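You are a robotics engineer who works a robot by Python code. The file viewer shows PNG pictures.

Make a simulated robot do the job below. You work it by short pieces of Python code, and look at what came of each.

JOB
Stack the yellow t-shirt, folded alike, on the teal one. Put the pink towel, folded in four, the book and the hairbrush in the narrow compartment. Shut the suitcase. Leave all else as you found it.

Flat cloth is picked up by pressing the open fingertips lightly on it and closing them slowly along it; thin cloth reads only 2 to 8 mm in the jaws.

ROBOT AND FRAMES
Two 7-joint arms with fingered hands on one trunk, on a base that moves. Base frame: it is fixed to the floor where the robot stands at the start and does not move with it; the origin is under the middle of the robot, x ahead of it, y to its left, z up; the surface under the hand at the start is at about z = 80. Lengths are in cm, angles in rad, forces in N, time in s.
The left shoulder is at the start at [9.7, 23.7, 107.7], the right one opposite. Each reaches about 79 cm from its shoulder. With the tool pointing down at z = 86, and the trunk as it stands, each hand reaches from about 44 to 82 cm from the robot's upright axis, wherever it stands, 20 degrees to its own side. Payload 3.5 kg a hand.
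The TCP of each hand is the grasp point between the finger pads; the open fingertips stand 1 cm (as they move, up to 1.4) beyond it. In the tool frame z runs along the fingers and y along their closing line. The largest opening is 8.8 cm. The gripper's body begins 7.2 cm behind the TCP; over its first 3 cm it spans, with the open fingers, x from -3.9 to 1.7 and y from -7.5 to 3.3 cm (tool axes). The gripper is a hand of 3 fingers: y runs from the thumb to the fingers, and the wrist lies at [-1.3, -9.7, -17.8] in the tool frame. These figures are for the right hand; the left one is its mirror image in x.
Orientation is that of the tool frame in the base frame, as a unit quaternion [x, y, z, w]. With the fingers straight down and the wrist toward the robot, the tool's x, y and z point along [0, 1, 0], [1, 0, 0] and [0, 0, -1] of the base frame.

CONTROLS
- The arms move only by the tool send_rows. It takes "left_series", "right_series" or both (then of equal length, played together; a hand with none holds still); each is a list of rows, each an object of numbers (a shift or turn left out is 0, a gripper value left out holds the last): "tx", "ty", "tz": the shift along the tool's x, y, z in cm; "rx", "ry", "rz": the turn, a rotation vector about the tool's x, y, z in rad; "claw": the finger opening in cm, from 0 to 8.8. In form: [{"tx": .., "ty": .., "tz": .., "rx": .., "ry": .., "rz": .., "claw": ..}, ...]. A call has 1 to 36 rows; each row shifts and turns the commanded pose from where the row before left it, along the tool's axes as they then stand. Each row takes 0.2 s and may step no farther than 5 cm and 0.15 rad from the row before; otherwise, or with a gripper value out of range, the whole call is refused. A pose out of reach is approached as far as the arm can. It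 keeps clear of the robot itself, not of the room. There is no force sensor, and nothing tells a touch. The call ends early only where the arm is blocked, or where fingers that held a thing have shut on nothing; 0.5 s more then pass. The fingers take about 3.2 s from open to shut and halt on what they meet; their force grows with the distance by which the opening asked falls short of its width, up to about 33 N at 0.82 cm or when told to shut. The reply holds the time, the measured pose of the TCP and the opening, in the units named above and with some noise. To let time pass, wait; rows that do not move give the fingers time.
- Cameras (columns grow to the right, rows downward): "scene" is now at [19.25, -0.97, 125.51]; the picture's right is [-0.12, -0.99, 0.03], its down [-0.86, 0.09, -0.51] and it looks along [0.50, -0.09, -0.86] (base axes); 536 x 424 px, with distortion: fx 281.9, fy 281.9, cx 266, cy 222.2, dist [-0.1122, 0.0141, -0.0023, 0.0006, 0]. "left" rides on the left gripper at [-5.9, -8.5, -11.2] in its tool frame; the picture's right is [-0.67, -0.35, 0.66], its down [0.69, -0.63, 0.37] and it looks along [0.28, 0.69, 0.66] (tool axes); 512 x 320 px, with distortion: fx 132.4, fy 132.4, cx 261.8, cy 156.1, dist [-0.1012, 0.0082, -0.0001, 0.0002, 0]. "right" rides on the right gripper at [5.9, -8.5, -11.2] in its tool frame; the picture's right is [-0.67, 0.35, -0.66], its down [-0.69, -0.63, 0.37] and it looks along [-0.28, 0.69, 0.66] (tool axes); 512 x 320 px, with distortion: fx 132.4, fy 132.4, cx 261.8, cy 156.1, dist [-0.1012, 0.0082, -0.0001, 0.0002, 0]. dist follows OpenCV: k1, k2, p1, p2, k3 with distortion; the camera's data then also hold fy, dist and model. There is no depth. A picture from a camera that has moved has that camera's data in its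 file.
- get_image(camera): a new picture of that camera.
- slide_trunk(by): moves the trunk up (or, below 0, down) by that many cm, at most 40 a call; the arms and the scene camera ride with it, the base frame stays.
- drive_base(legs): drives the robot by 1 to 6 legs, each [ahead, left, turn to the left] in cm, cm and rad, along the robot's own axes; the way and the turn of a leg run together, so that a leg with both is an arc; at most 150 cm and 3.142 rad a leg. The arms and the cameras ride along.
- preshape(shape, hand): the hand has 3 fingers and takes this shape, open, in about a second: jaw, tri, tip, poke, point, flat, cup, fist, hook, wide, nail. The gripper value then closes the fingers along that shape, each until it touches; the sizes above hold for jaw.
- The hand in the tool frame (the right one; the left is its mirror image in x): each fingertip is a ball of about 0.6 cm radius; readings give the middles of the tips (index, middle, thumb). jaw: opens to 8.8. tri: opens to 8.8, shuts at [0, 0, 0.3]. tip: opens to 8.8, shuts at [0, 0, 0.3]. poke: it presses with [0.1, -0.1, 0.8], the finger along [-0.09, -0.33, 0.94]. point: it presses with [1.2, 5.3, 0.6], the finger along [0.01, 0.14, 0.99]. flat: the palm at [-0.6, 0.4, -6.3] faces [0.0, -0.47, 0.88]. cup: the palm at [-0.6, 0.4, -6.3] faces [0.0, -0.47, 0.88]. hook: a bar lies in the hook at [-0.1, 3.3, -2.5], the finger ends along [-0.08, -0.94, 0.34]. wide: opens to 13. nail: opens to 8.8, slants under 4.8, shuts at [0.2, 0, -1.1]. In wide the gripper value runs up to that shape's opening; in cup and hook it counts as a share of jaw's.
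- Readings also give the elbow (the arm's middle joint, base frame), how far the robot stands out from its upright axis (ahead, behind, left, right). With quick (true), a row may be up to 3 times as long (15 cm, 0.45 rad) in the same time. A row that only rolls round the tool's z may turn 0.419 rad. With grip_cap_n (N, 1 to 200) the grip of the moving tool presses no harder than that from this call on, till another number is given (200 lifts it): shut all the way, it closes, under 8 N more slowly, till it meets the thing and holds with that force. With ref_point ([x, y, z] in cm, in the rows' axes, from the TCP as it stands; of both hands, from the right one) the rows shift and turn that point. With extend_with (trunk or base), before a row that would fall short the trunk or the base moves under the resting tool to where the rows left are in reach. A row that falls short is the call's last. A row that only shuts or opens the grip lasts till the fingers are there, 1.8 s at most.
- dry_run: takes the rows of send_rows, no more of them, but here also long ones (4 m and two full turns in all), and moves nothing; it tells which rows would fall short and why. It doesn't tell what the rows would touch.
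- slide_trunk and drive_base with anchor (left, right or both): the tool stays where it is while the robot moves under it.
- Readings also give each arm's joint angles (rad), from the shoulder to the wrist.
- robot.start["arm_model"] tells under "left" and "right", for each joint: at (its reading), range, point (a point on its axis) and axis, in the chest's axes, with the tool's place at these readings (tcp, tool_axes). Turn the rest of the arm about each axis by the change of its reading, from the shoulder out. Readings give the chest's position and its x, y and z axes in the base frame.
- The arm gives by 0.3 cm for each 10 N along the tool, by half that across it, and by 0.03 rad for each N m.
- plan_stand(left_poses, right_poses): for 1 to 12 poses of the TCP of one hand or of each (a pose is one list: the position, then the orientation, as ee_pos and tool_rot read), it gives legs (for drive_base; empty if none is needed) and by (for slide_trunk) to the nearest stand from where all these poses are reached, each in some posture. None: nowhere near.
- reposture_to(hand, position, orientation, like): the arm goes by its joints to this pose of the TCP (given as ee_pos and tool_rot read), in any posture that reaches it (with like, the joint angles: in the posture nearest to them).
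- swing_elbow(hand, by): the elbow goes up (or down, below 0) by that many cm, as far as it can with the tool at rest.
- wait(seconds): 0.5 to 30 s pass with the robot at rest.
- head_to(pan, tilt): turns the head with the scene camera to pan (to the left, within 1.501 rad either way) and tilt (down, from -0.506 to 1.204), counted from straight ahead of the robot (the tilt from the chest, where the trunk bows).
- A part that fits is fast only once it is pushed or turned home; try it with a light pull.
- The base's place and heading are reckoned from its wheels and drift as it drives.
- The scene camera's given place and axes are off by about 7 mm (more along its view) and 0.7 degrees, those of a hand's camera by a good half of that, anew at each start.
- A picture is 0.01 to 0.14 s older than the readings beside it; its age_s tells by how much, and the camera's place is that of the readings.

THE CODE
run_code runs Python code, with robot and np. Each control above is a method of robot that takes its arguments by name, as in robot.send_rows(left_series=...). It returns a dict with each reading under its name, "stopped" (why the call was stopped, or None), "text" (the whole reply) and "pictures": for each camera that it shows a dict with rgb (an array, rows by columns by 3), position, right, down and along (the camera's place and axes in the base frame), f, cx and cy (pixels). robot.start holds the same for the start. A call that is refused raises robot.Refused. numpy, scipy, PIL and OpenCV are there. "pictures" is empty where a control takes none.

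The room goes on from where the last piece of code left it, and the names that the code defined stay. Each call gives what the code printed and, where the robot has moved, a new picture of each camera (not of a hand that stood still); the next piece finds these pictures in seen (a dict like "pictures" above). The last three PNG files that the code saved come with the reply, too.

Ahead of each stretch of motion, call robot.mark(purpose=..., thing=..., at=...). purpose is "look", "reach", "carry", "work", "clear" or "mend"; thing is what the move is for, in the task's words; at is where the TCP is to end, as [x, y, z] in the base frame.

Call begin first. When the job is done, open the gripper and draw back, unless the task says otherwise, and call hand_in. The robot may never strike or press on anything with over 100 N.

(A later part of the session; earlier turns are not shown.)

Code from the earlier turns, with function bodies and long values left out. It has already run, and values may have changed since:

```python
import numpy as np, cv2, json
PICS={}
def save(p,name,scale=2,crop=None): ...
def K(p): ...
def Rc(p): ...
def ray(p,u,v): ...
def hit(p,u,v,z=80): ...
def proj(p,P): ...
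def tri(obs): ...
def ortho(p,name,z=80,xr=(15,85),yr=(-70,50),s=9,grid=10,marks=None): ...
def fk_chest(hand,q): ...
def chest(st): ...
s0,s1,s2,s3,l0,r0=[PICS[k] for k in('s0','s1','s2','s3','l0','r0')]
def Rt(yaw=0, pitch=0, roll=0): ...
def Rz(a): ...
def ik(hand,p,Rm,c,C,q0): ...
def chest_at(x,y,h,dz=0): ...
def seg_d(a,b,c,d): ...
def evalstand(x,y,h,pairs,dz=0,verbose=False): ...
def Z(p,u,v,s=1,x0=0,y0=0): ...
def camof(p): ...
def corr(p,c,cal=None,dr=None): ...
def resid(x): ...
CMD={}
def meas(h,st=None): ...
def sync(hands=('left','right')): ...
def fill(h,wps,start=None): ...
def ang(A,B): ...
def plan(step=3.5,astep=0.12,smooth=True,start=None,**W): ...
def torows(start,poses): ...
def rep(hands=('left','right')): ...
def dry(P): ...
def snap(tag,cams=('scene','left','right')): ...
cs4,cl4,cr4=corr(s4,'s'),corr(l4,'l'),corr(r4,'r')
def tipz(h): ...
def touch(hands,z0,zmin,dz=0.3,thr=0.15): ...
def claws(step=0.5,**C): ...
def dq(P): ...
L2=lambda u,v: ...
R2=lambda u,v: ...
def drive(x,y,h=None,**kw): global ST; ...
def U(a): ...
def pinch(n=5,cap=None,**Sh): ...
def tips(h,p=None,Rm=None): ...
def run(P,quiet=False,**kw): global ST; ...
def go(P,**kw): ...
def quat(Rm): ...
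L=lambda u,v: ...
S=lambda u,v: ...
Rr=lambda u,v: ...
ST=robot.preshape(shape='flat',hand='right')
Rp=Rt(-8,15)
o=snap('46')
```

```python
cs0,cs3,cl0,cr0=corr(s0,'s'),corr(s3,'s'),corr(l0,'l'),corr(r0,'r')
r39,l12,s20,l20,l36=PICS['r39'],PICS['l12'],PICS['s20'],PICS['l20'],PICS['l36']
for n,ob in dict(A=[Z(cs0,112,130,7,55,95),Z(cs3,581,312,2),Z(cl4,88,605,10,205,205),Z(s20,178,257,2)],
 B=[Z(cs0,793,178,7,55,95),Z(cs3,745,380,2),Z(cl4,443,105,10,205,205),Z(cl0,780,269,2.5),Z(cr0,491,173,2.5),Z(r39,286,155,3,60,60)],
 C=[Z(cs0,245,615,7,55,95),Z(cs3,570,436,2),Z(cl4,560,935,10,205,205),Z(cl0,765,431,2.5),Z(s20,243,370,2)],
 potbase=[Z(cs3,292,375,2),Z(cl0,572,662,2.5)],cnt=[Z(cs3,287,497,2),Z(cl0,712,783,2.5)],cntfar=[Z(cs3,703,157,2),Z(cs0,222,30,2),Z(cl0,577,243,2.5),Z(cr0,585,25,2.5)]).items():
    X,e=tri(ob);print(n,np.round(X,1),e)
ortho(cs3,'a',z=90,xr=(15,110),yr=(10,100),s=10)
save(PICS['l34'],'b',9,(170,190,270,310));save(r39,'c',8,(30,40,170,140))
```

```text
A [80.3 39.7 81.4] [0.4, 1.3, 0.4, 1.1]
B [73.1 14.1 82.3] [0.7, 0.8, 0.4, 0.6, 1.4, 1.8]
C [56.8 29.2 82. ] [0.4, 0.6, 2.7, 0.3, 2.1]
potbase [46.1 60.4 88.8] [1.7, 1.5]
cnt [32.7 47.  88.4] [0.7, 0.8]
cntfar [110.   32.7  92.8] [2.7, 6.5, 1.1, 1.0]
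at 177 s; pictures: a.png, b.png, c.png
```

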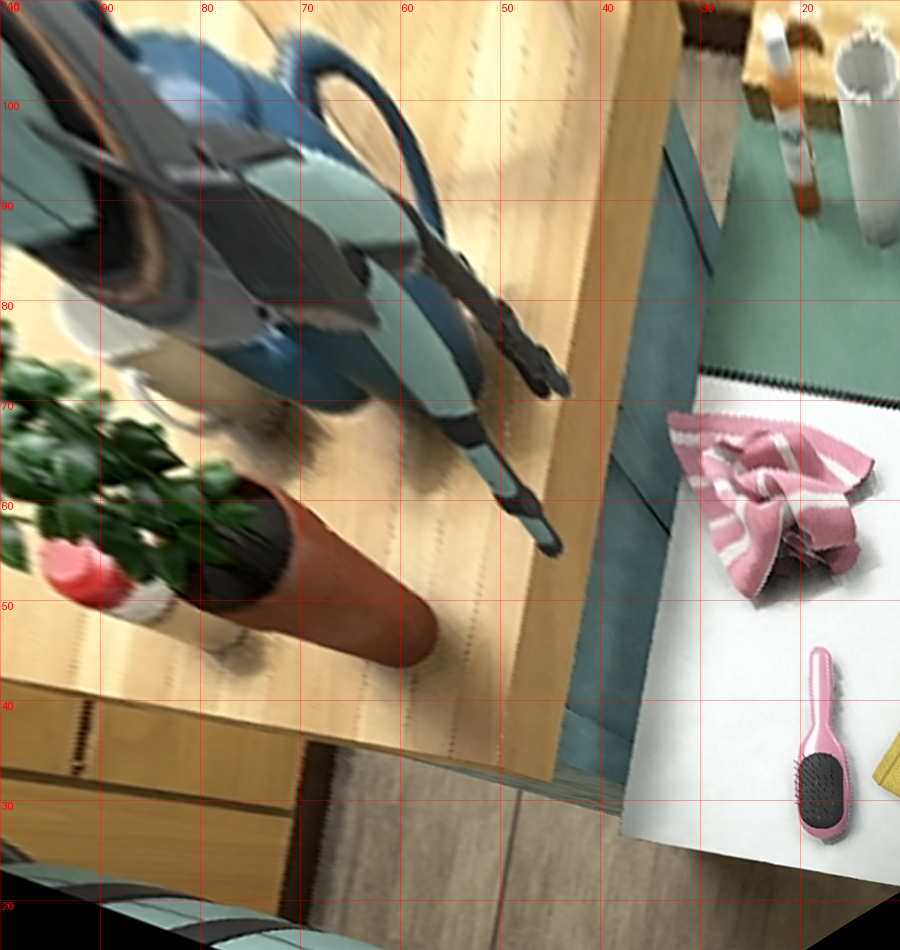

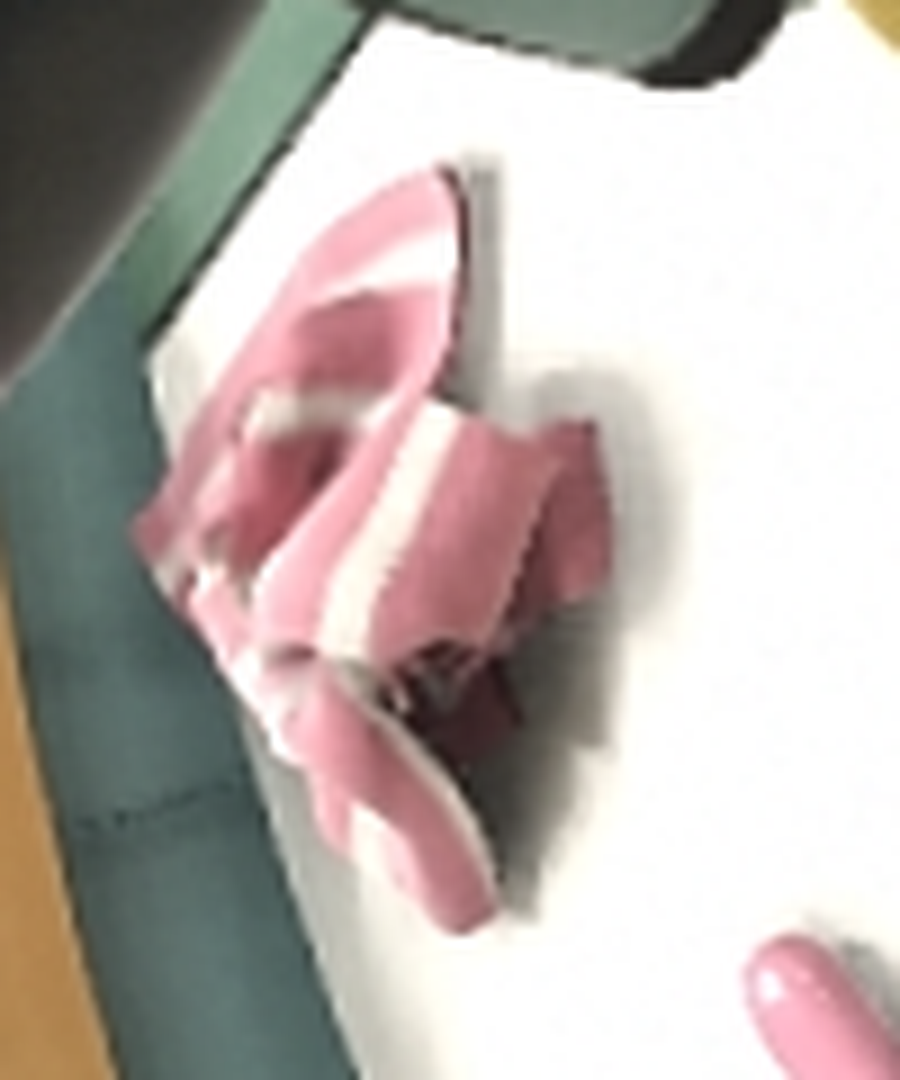

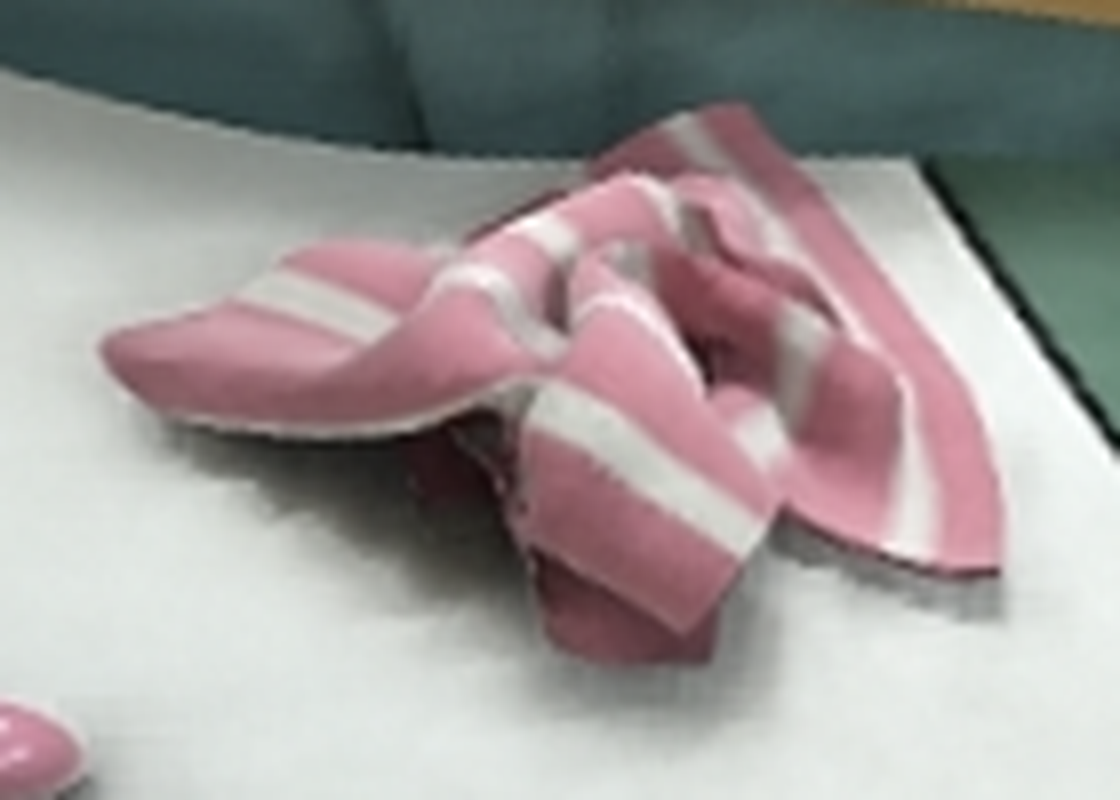

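```python
robot.mark(purpose="reach",thing="pink towel",at=[73.5,16,82])
ST=robot.preshape(shape='jaw',hand='right');CMD['right']=(CMD['right'][0],CMD['right'][1],8.8)
def rel(p,yaw=0,pt=0,rl=0):
    b=ST['robot x, y, heading'];return (Rz(b[2])@np.array(p,float)+[b[0],b[1],0],Rt(yaw+np.degrees(b[2]),pt,rl))
go(plan(step=3.5,left=[(*rel([46,12,101],-10),3.5)],right=[(*rel([56,-14,100],0),3.5)]))
drive(3,12,0.08)
ST=robot.head_to(pan=0.0,tilt=0.7);rep()
o=snap('47');save(o['s'],'a',2);save(o['r'],'b',2)
```

```text
left [ 27.65 -24.27 100.94] dev [ 0.02 -0.03 -0.06] ang 0.005 open 3.38 elbow [17.3, 8.9, 120.3]
right [ 33.29 -51.54  99.99] dev [-0.02 -0.03 -0.01] ang 0.006 open 3.5 elbow [10.1, -70.5, 101.0]
None [2.85, 12.27, 0.079]
left [ 47.46  27.65 100.94] dev [-0.03 -0.09  0.05] ang 0.003 open 3.38 elbow [29.4, 57.3, 120.3]
right [59.57  2.51 99.98] dev [-0.03 -0.09  0.02] ang 0.003 open 3.5 elbow [41.6, -21.4, 101.0]
at 185 s; pictures: scene, right, left, a.png, b.png
```

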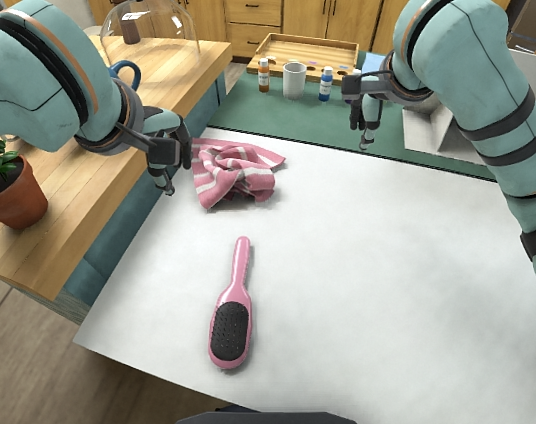

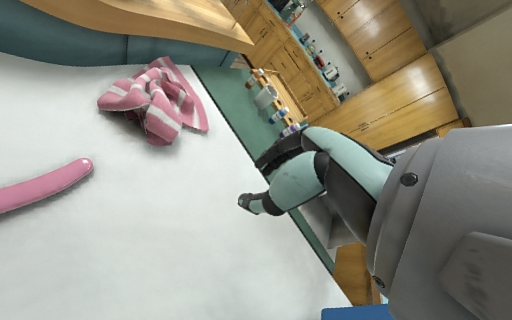

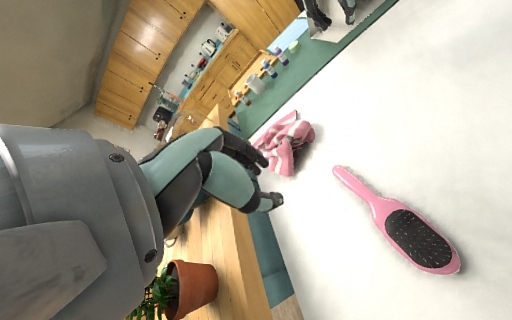

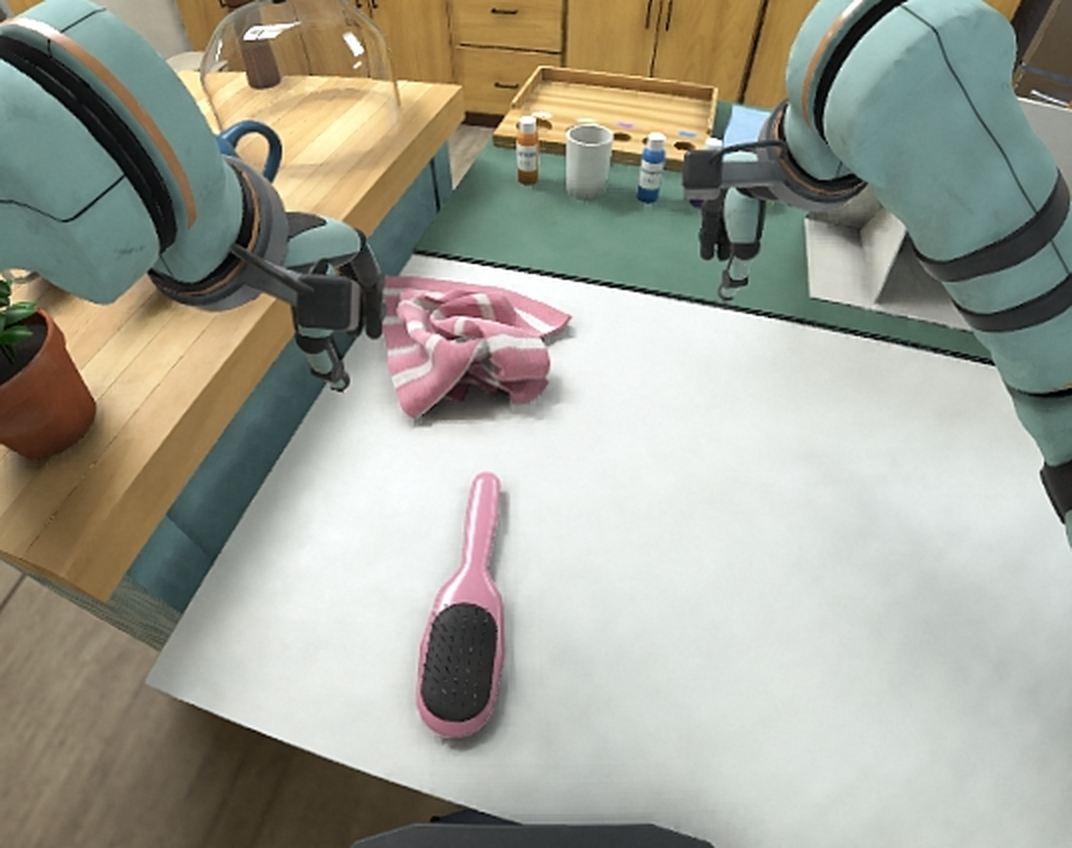

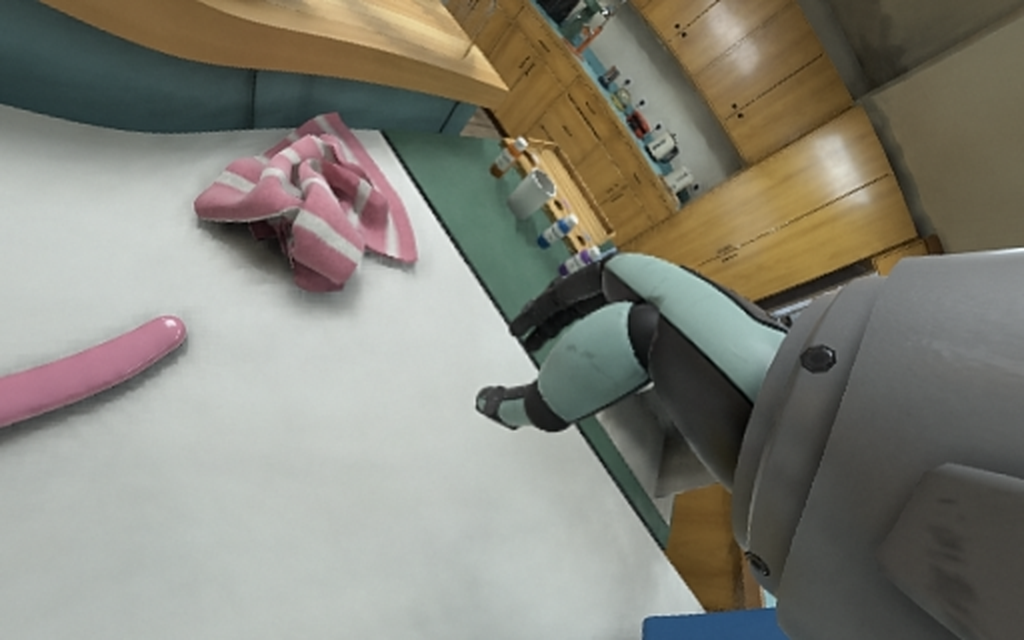

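```python
s47,r47=o['s'],o['r']
print(tri([Z(s47,571,318,2),Z(r47,416,262,2)]))
for yw in (-10,0,10):
    print(yw,dq(plan(step=3,right=[([70,12,93],Rt(yw)),([73.8,15.8,87],Rt(yw,5)),([73.8,15.8,81.5],)]))[:120])
```

```text
(array([72.73798887, 13.74647173, 82.38183951]), [0.4, 0.3])
-10 every row is in reach
0 every row is in reach
10 every row is in reach
at 185 s; pictures: scene
```

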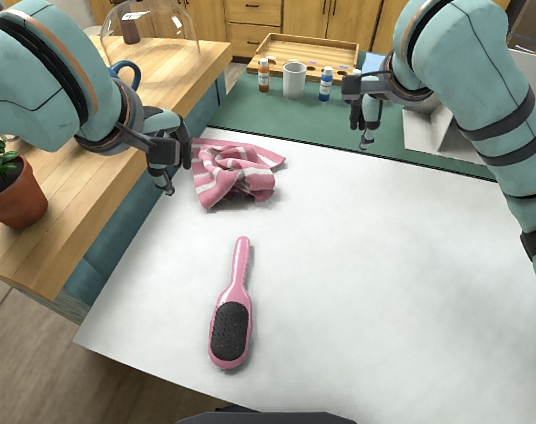

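```python
go(plan(step=[3,2],right=[([70,12,93],Rt(-8)),([73.5,15.3,86.8],Rt(-15))]))
o=snap('48');save(o['s'],'a',6,(170,90,330,230));save(o['r'],'b',5,(130,60,350,260));save(o['l'],'c',6,(230,50,400,200))
```

```text
right [73.5  15.36 86.83] dev [0.   0.06 0.03] ang 0.004 open 3.5 elbow [43.0, -3.4, 101.2]
at 188 s; pictures: scene, right, a.png, b.png, c.png
```

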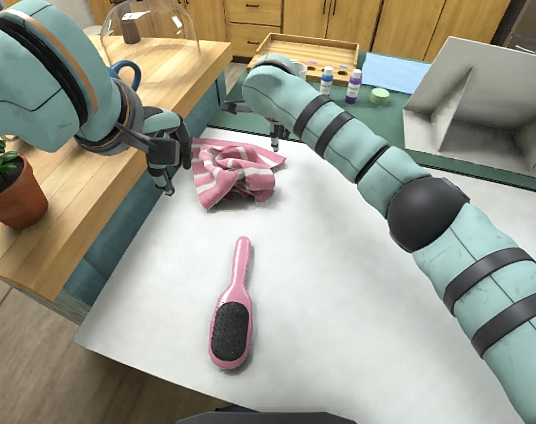

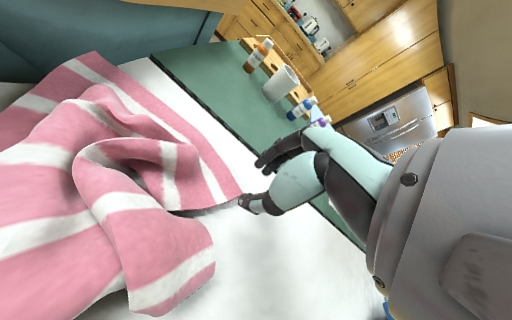

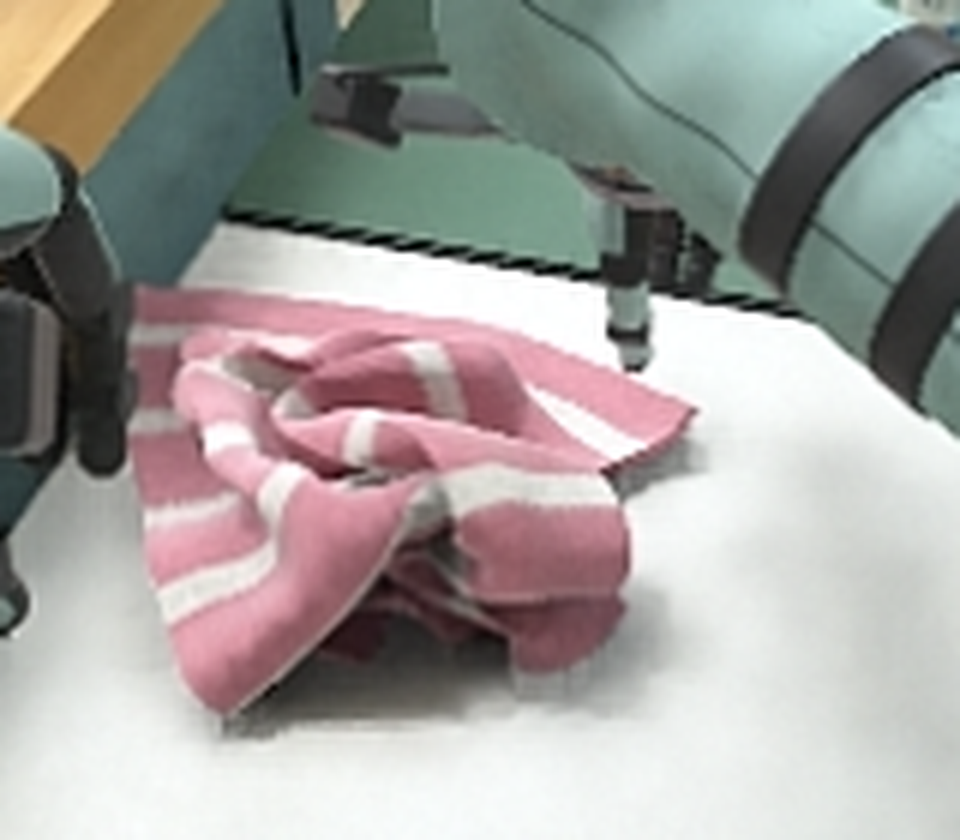

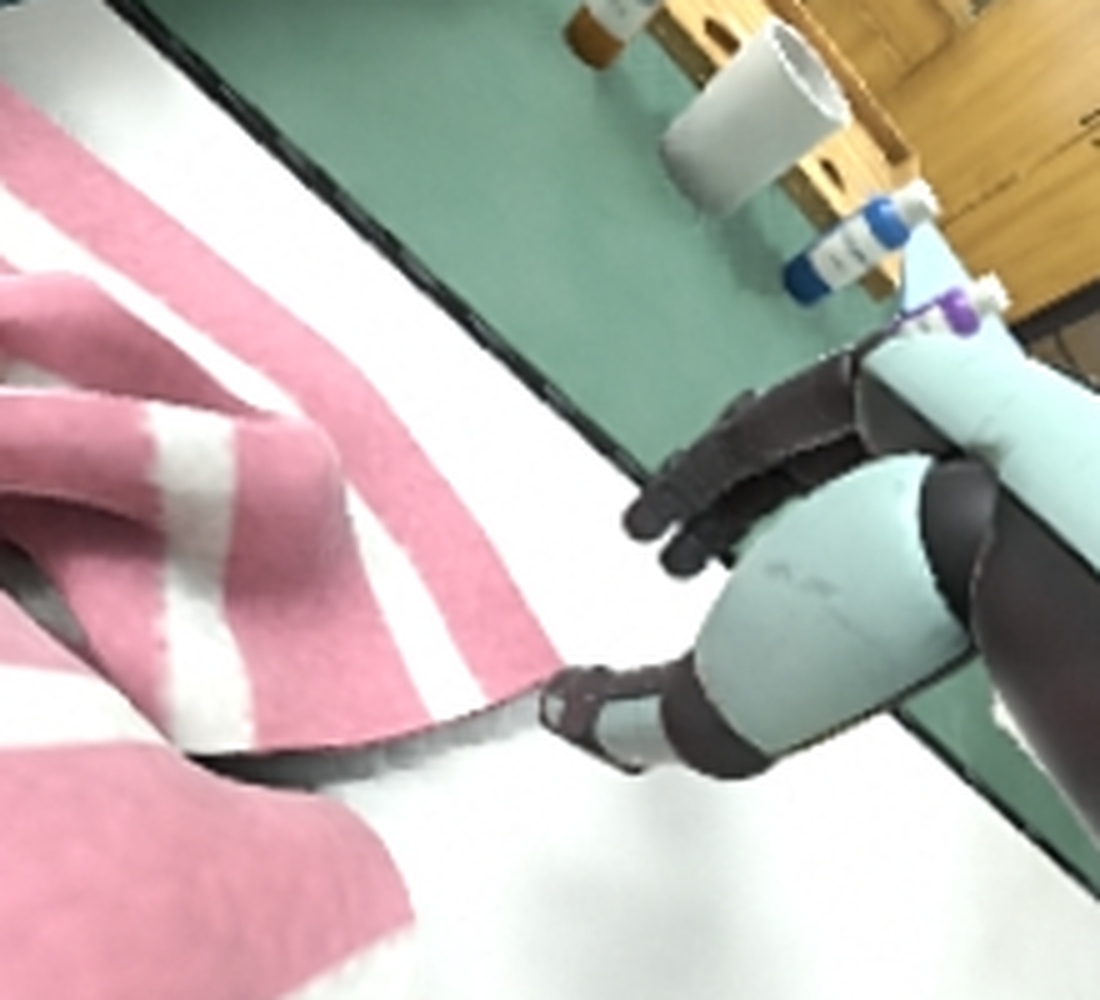

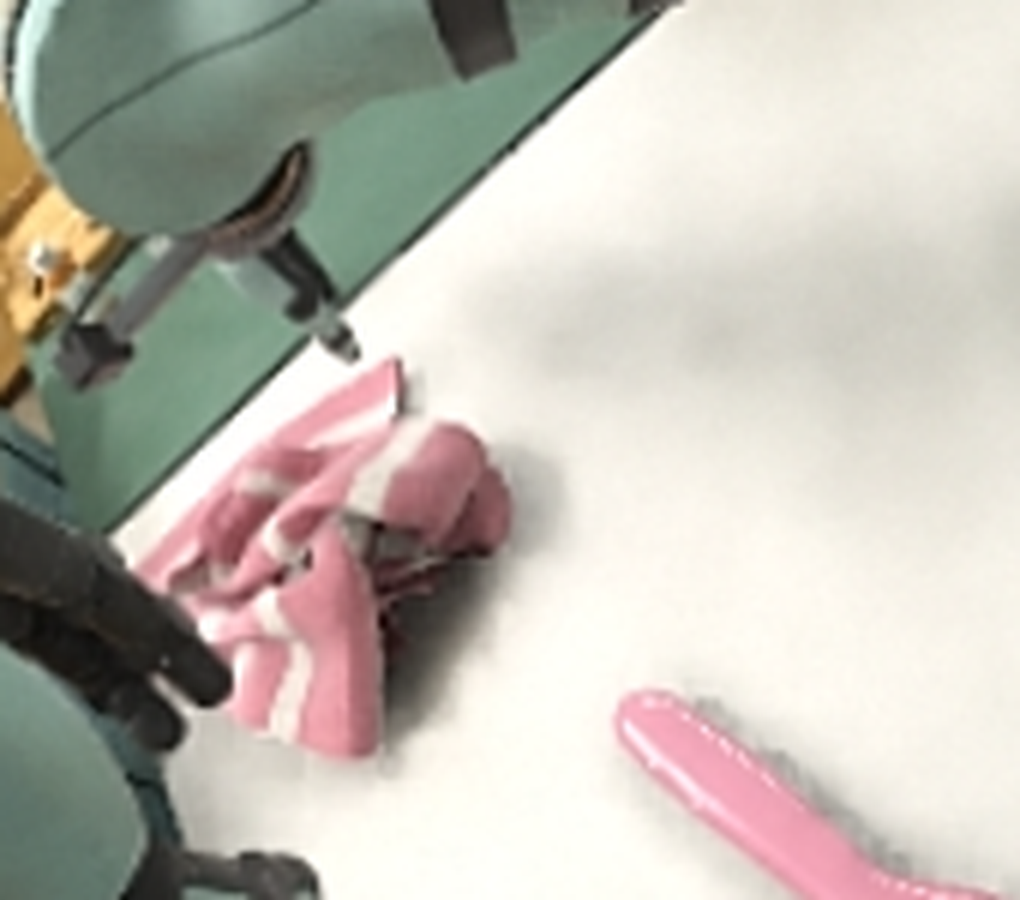

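```python
S=lambda u,v:Z(o['s'],u,v,6,170,90);Rr=lambda u,v:Z(o['r'],u,v,5,130,60);L=lambda u,v:Z(o['l'],u,v,6,230,50)
for n,ob in dict(B=[S(697,409),L(398,357),Z(r47,416,262,2)],s1=[S(648,447),Rr(488,700),L(393,398)],s2=[S(615,461),Rr(430,720)],bend=[S(490,325),Rr(350,362)]).items():
    X,e=tri(ob);print(n,np.round(X,1),e)
ortho(o['r'],'b',z=82,xr=(62,84),yr=(8,32),s=35,grid=2,marks=tips('right'))
```

```text
B [72.3 13.7 82.9] [0.6, 0.2, 0.4]
s1 [71.8 15.5 81.5] [0.2, 1.1, 0.6]
s2 [70.8 16.8 81.4] [0.5, 1.0]
bend [79.4 22.7 80.8] [0.5, 0.9]
at 188 s; pictures: b.png
```

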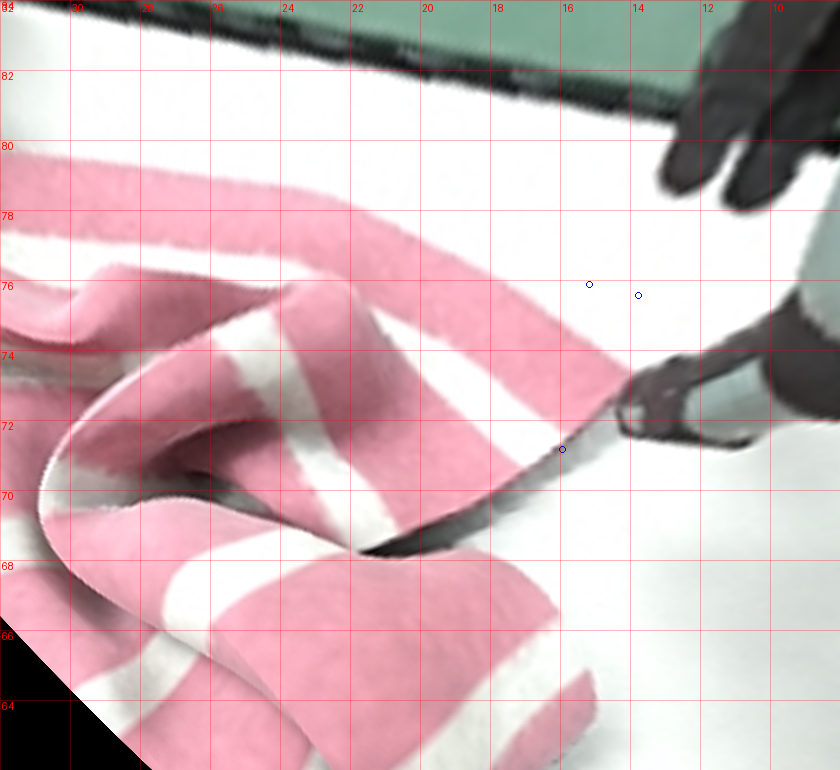

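```python
for yw,pt in ((-35,5),(-30,6),(-25,6),(-20,6)):
    p=np.array([72.2,16.9,0])+2.3*U(yw)
    P=plan(step=[1.5,0.8],right=[([*p[:2],84.3],Rt(yw,pt),3.3),([*p[:2],81.35],)])
    if go(P): break
print(yw,tipz('right'))
o=snap('49',('right','left'));save(o['r'],'b',5,(130,60,350,260));save(o['l'],'c',6,(230,50,400,200))
```

```text
NOT RUN: right hand would fall short: row 7 (row 7: the arm is stretched; short by 0.9 cm and 0.0 rad; the last pose is in reach with the trunk moved by -10.0 cm; with extend_with the robot looks for a place from which the rows are in reach)
right [74.2  15.94 81.52] dev [0.01 0.19 0.17] ang 0.003 open 3.34 elbow [40.9, 2.5, 101.4]
-30 [80.88 80.91 80.44]
at 190 s; pictures: scene, right, b.png, c.png
```

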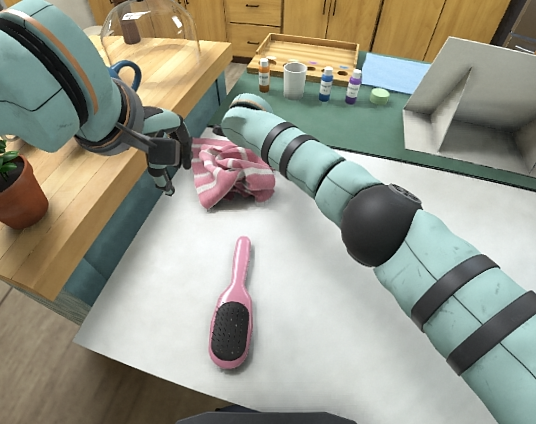

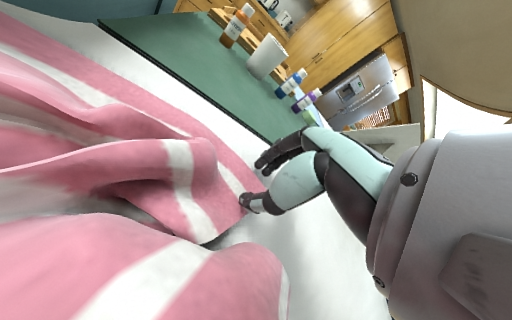

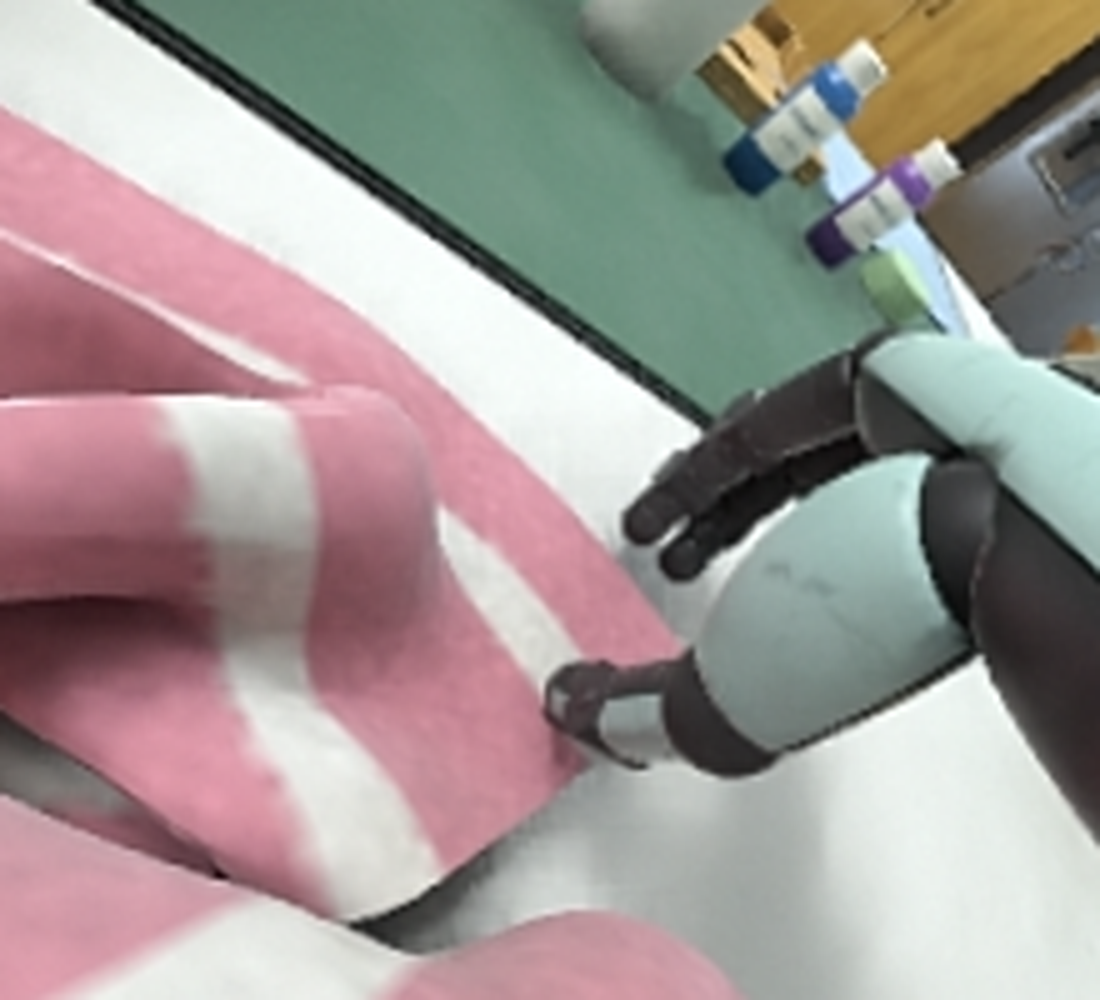

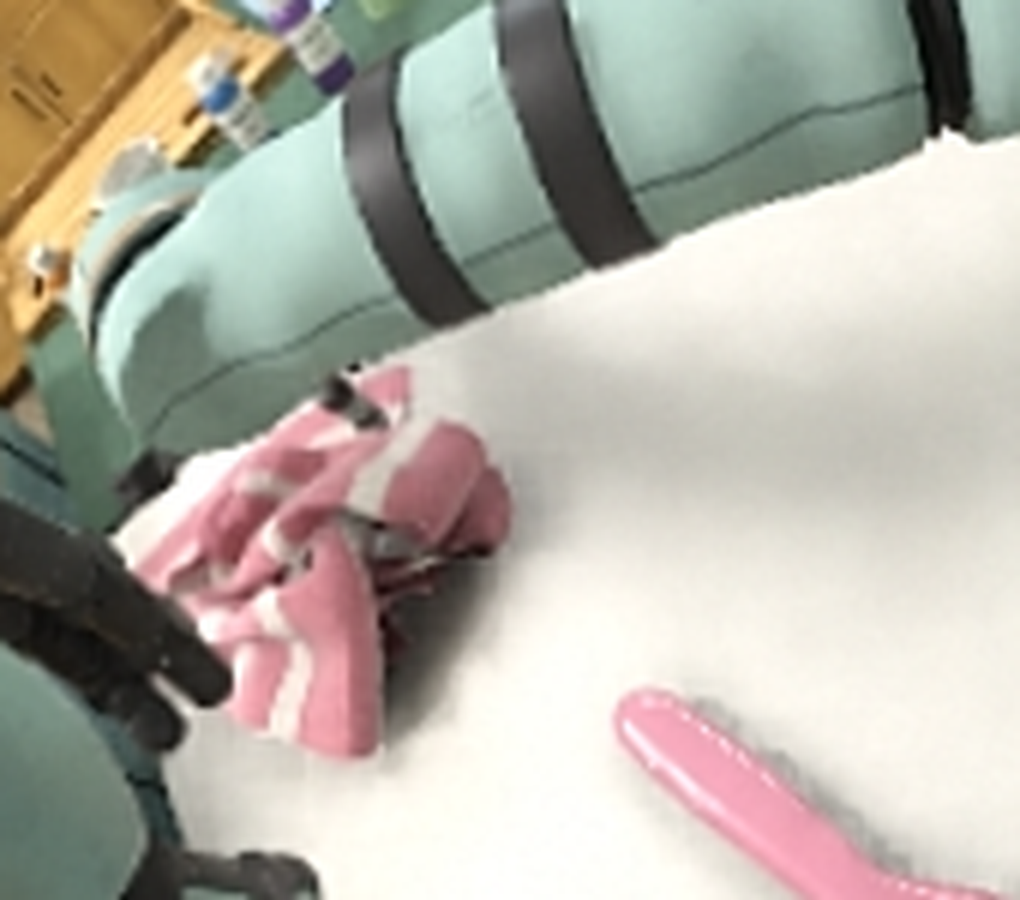

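```python
p=CMD['right'][0]-0.2*U(-30);run(plan(step=1,right=[([*p[:2],80.95],Rt(-30,1))]));print(tipz('right'))
pinch(7,20,right=-0.8*U(-30)+[0,0,-0.1]);print(tipz('right'))
o=snap('50',('right',));save(o['r'],'b',5,(130,60,350,260))
```

```text
right [74.03 15.98 81.23] dev [0.01 0.13 0.28] ang 0.002 open 3.34 elbow [39.9, 5.5, 104.1]
[80.38 80.42 80.39]
right [73.38 16.45 81.14] dev [0.05 0.2  0.29] ang 0.005 open 0.64 elbow [40.9, 2.9, 102.3]
[80.23 80.44 80.5 ]
at 193 s; pictures: scene, right, b.png
```

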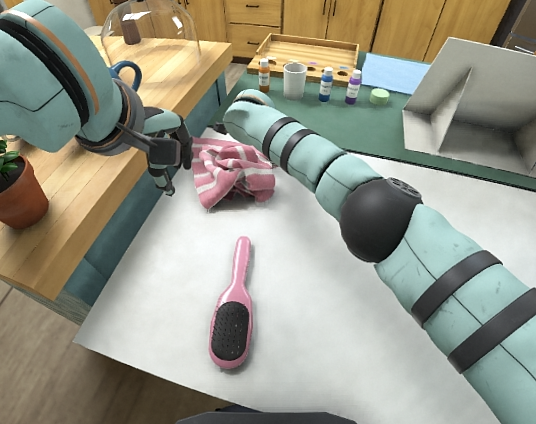

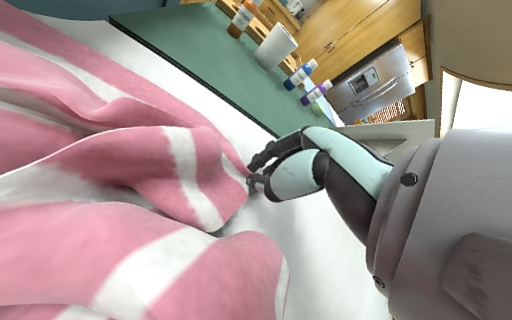

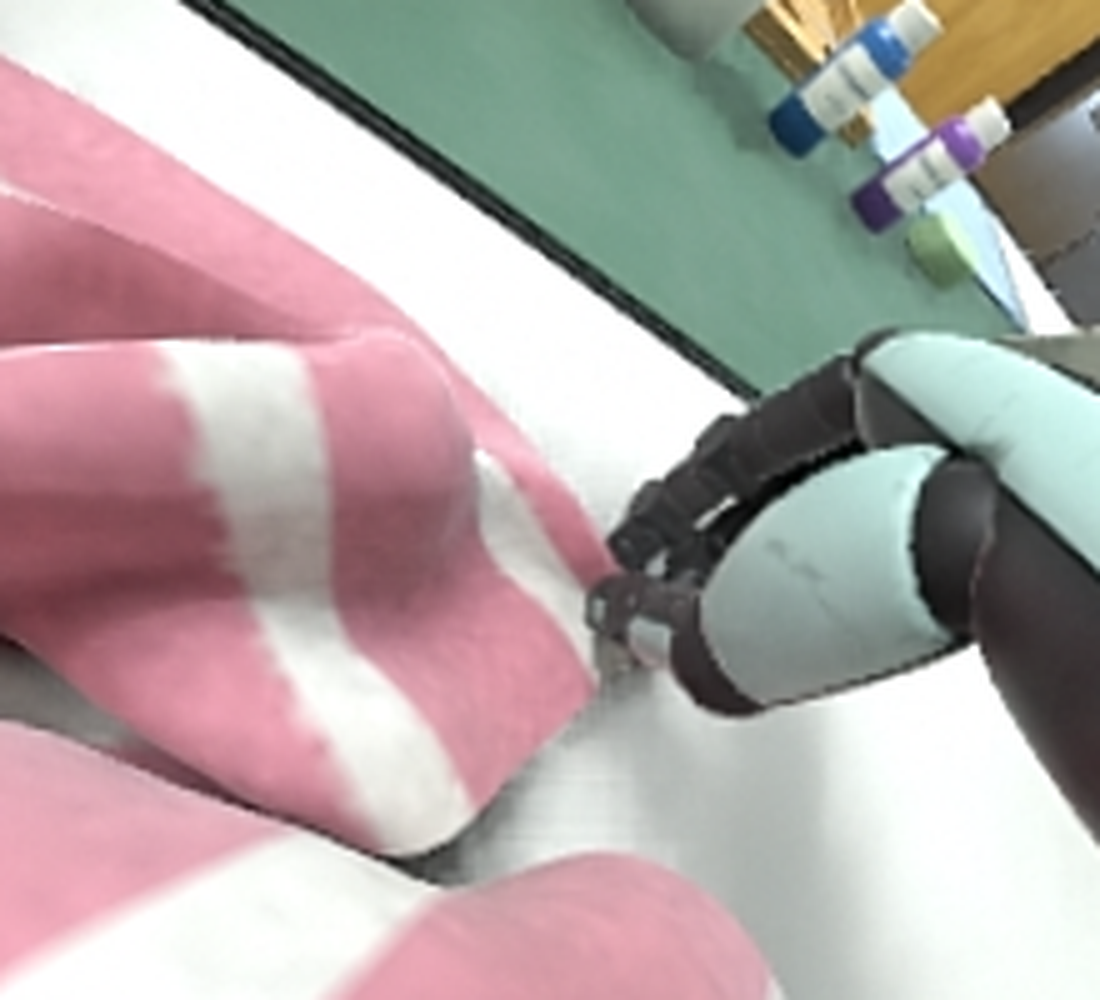

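```python
robot.mark(purpose="work",thing="pink towel",at=[62,-10,84])
go(plan(step=[1.2,2],right=[([73,15,83.5],),([71,5,84],Rt(-20,0))]))
o=snap('51');save(o['s'],'a',5,(170,80,380,250));save(o['r'],'b',3,(0,0,350,320))
```

```text
right [70.91  5.03 84.13] dev [-0.09  0.03  0.13] ang 0.006 open 0.4 elbow [42.0, -13.9, 96.6]
at 195 s; pictures: scene, right, a.png, b.png
```

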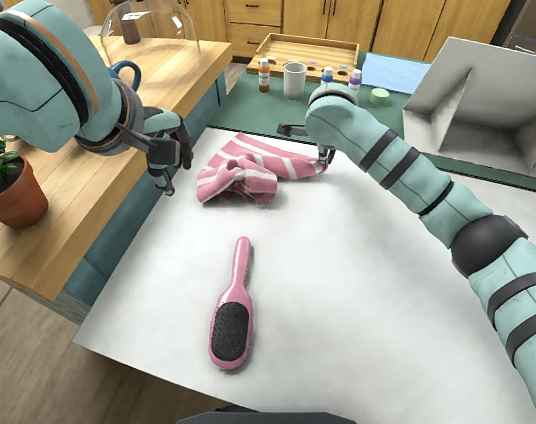

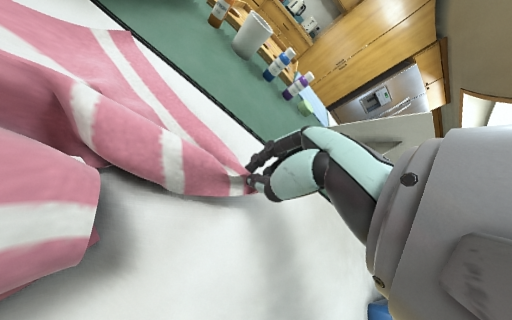

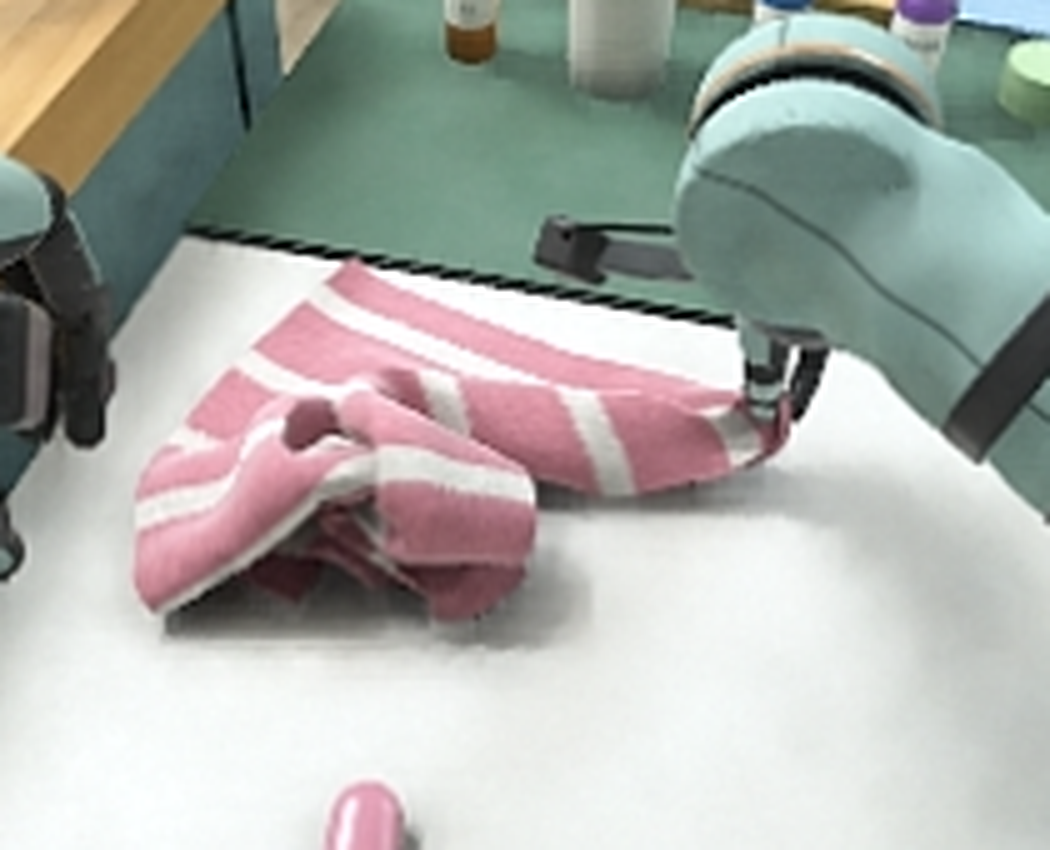

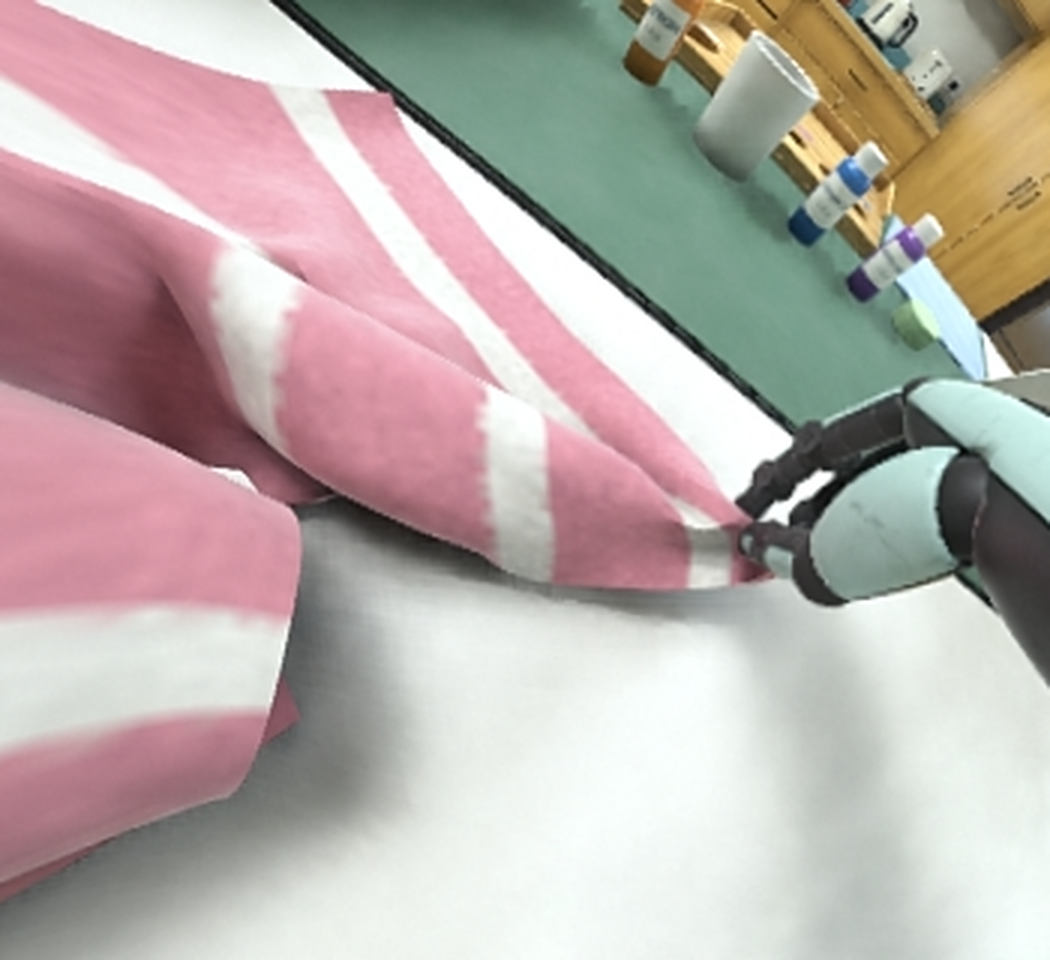

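```python
drive(1,-2,0.04)
go(plan(step=2,right=[([58,-13,84],Rt(-15,0))]))
o=snap('52');save(o['s'],'a',4,(100,60,400,280));save(o['r'],'b',3,(0,0,350,320))
```

```text
None [0.55, -1.61, 0.043]
right [ 57.99 -12.86  83.97] dev [-0.01  0.14 -0.03] ang 0.002 open 0.4 elbow [35.3, -35.6, 92.49]
at 199 s; pictures: scene, right, left, a.png, b.png
```

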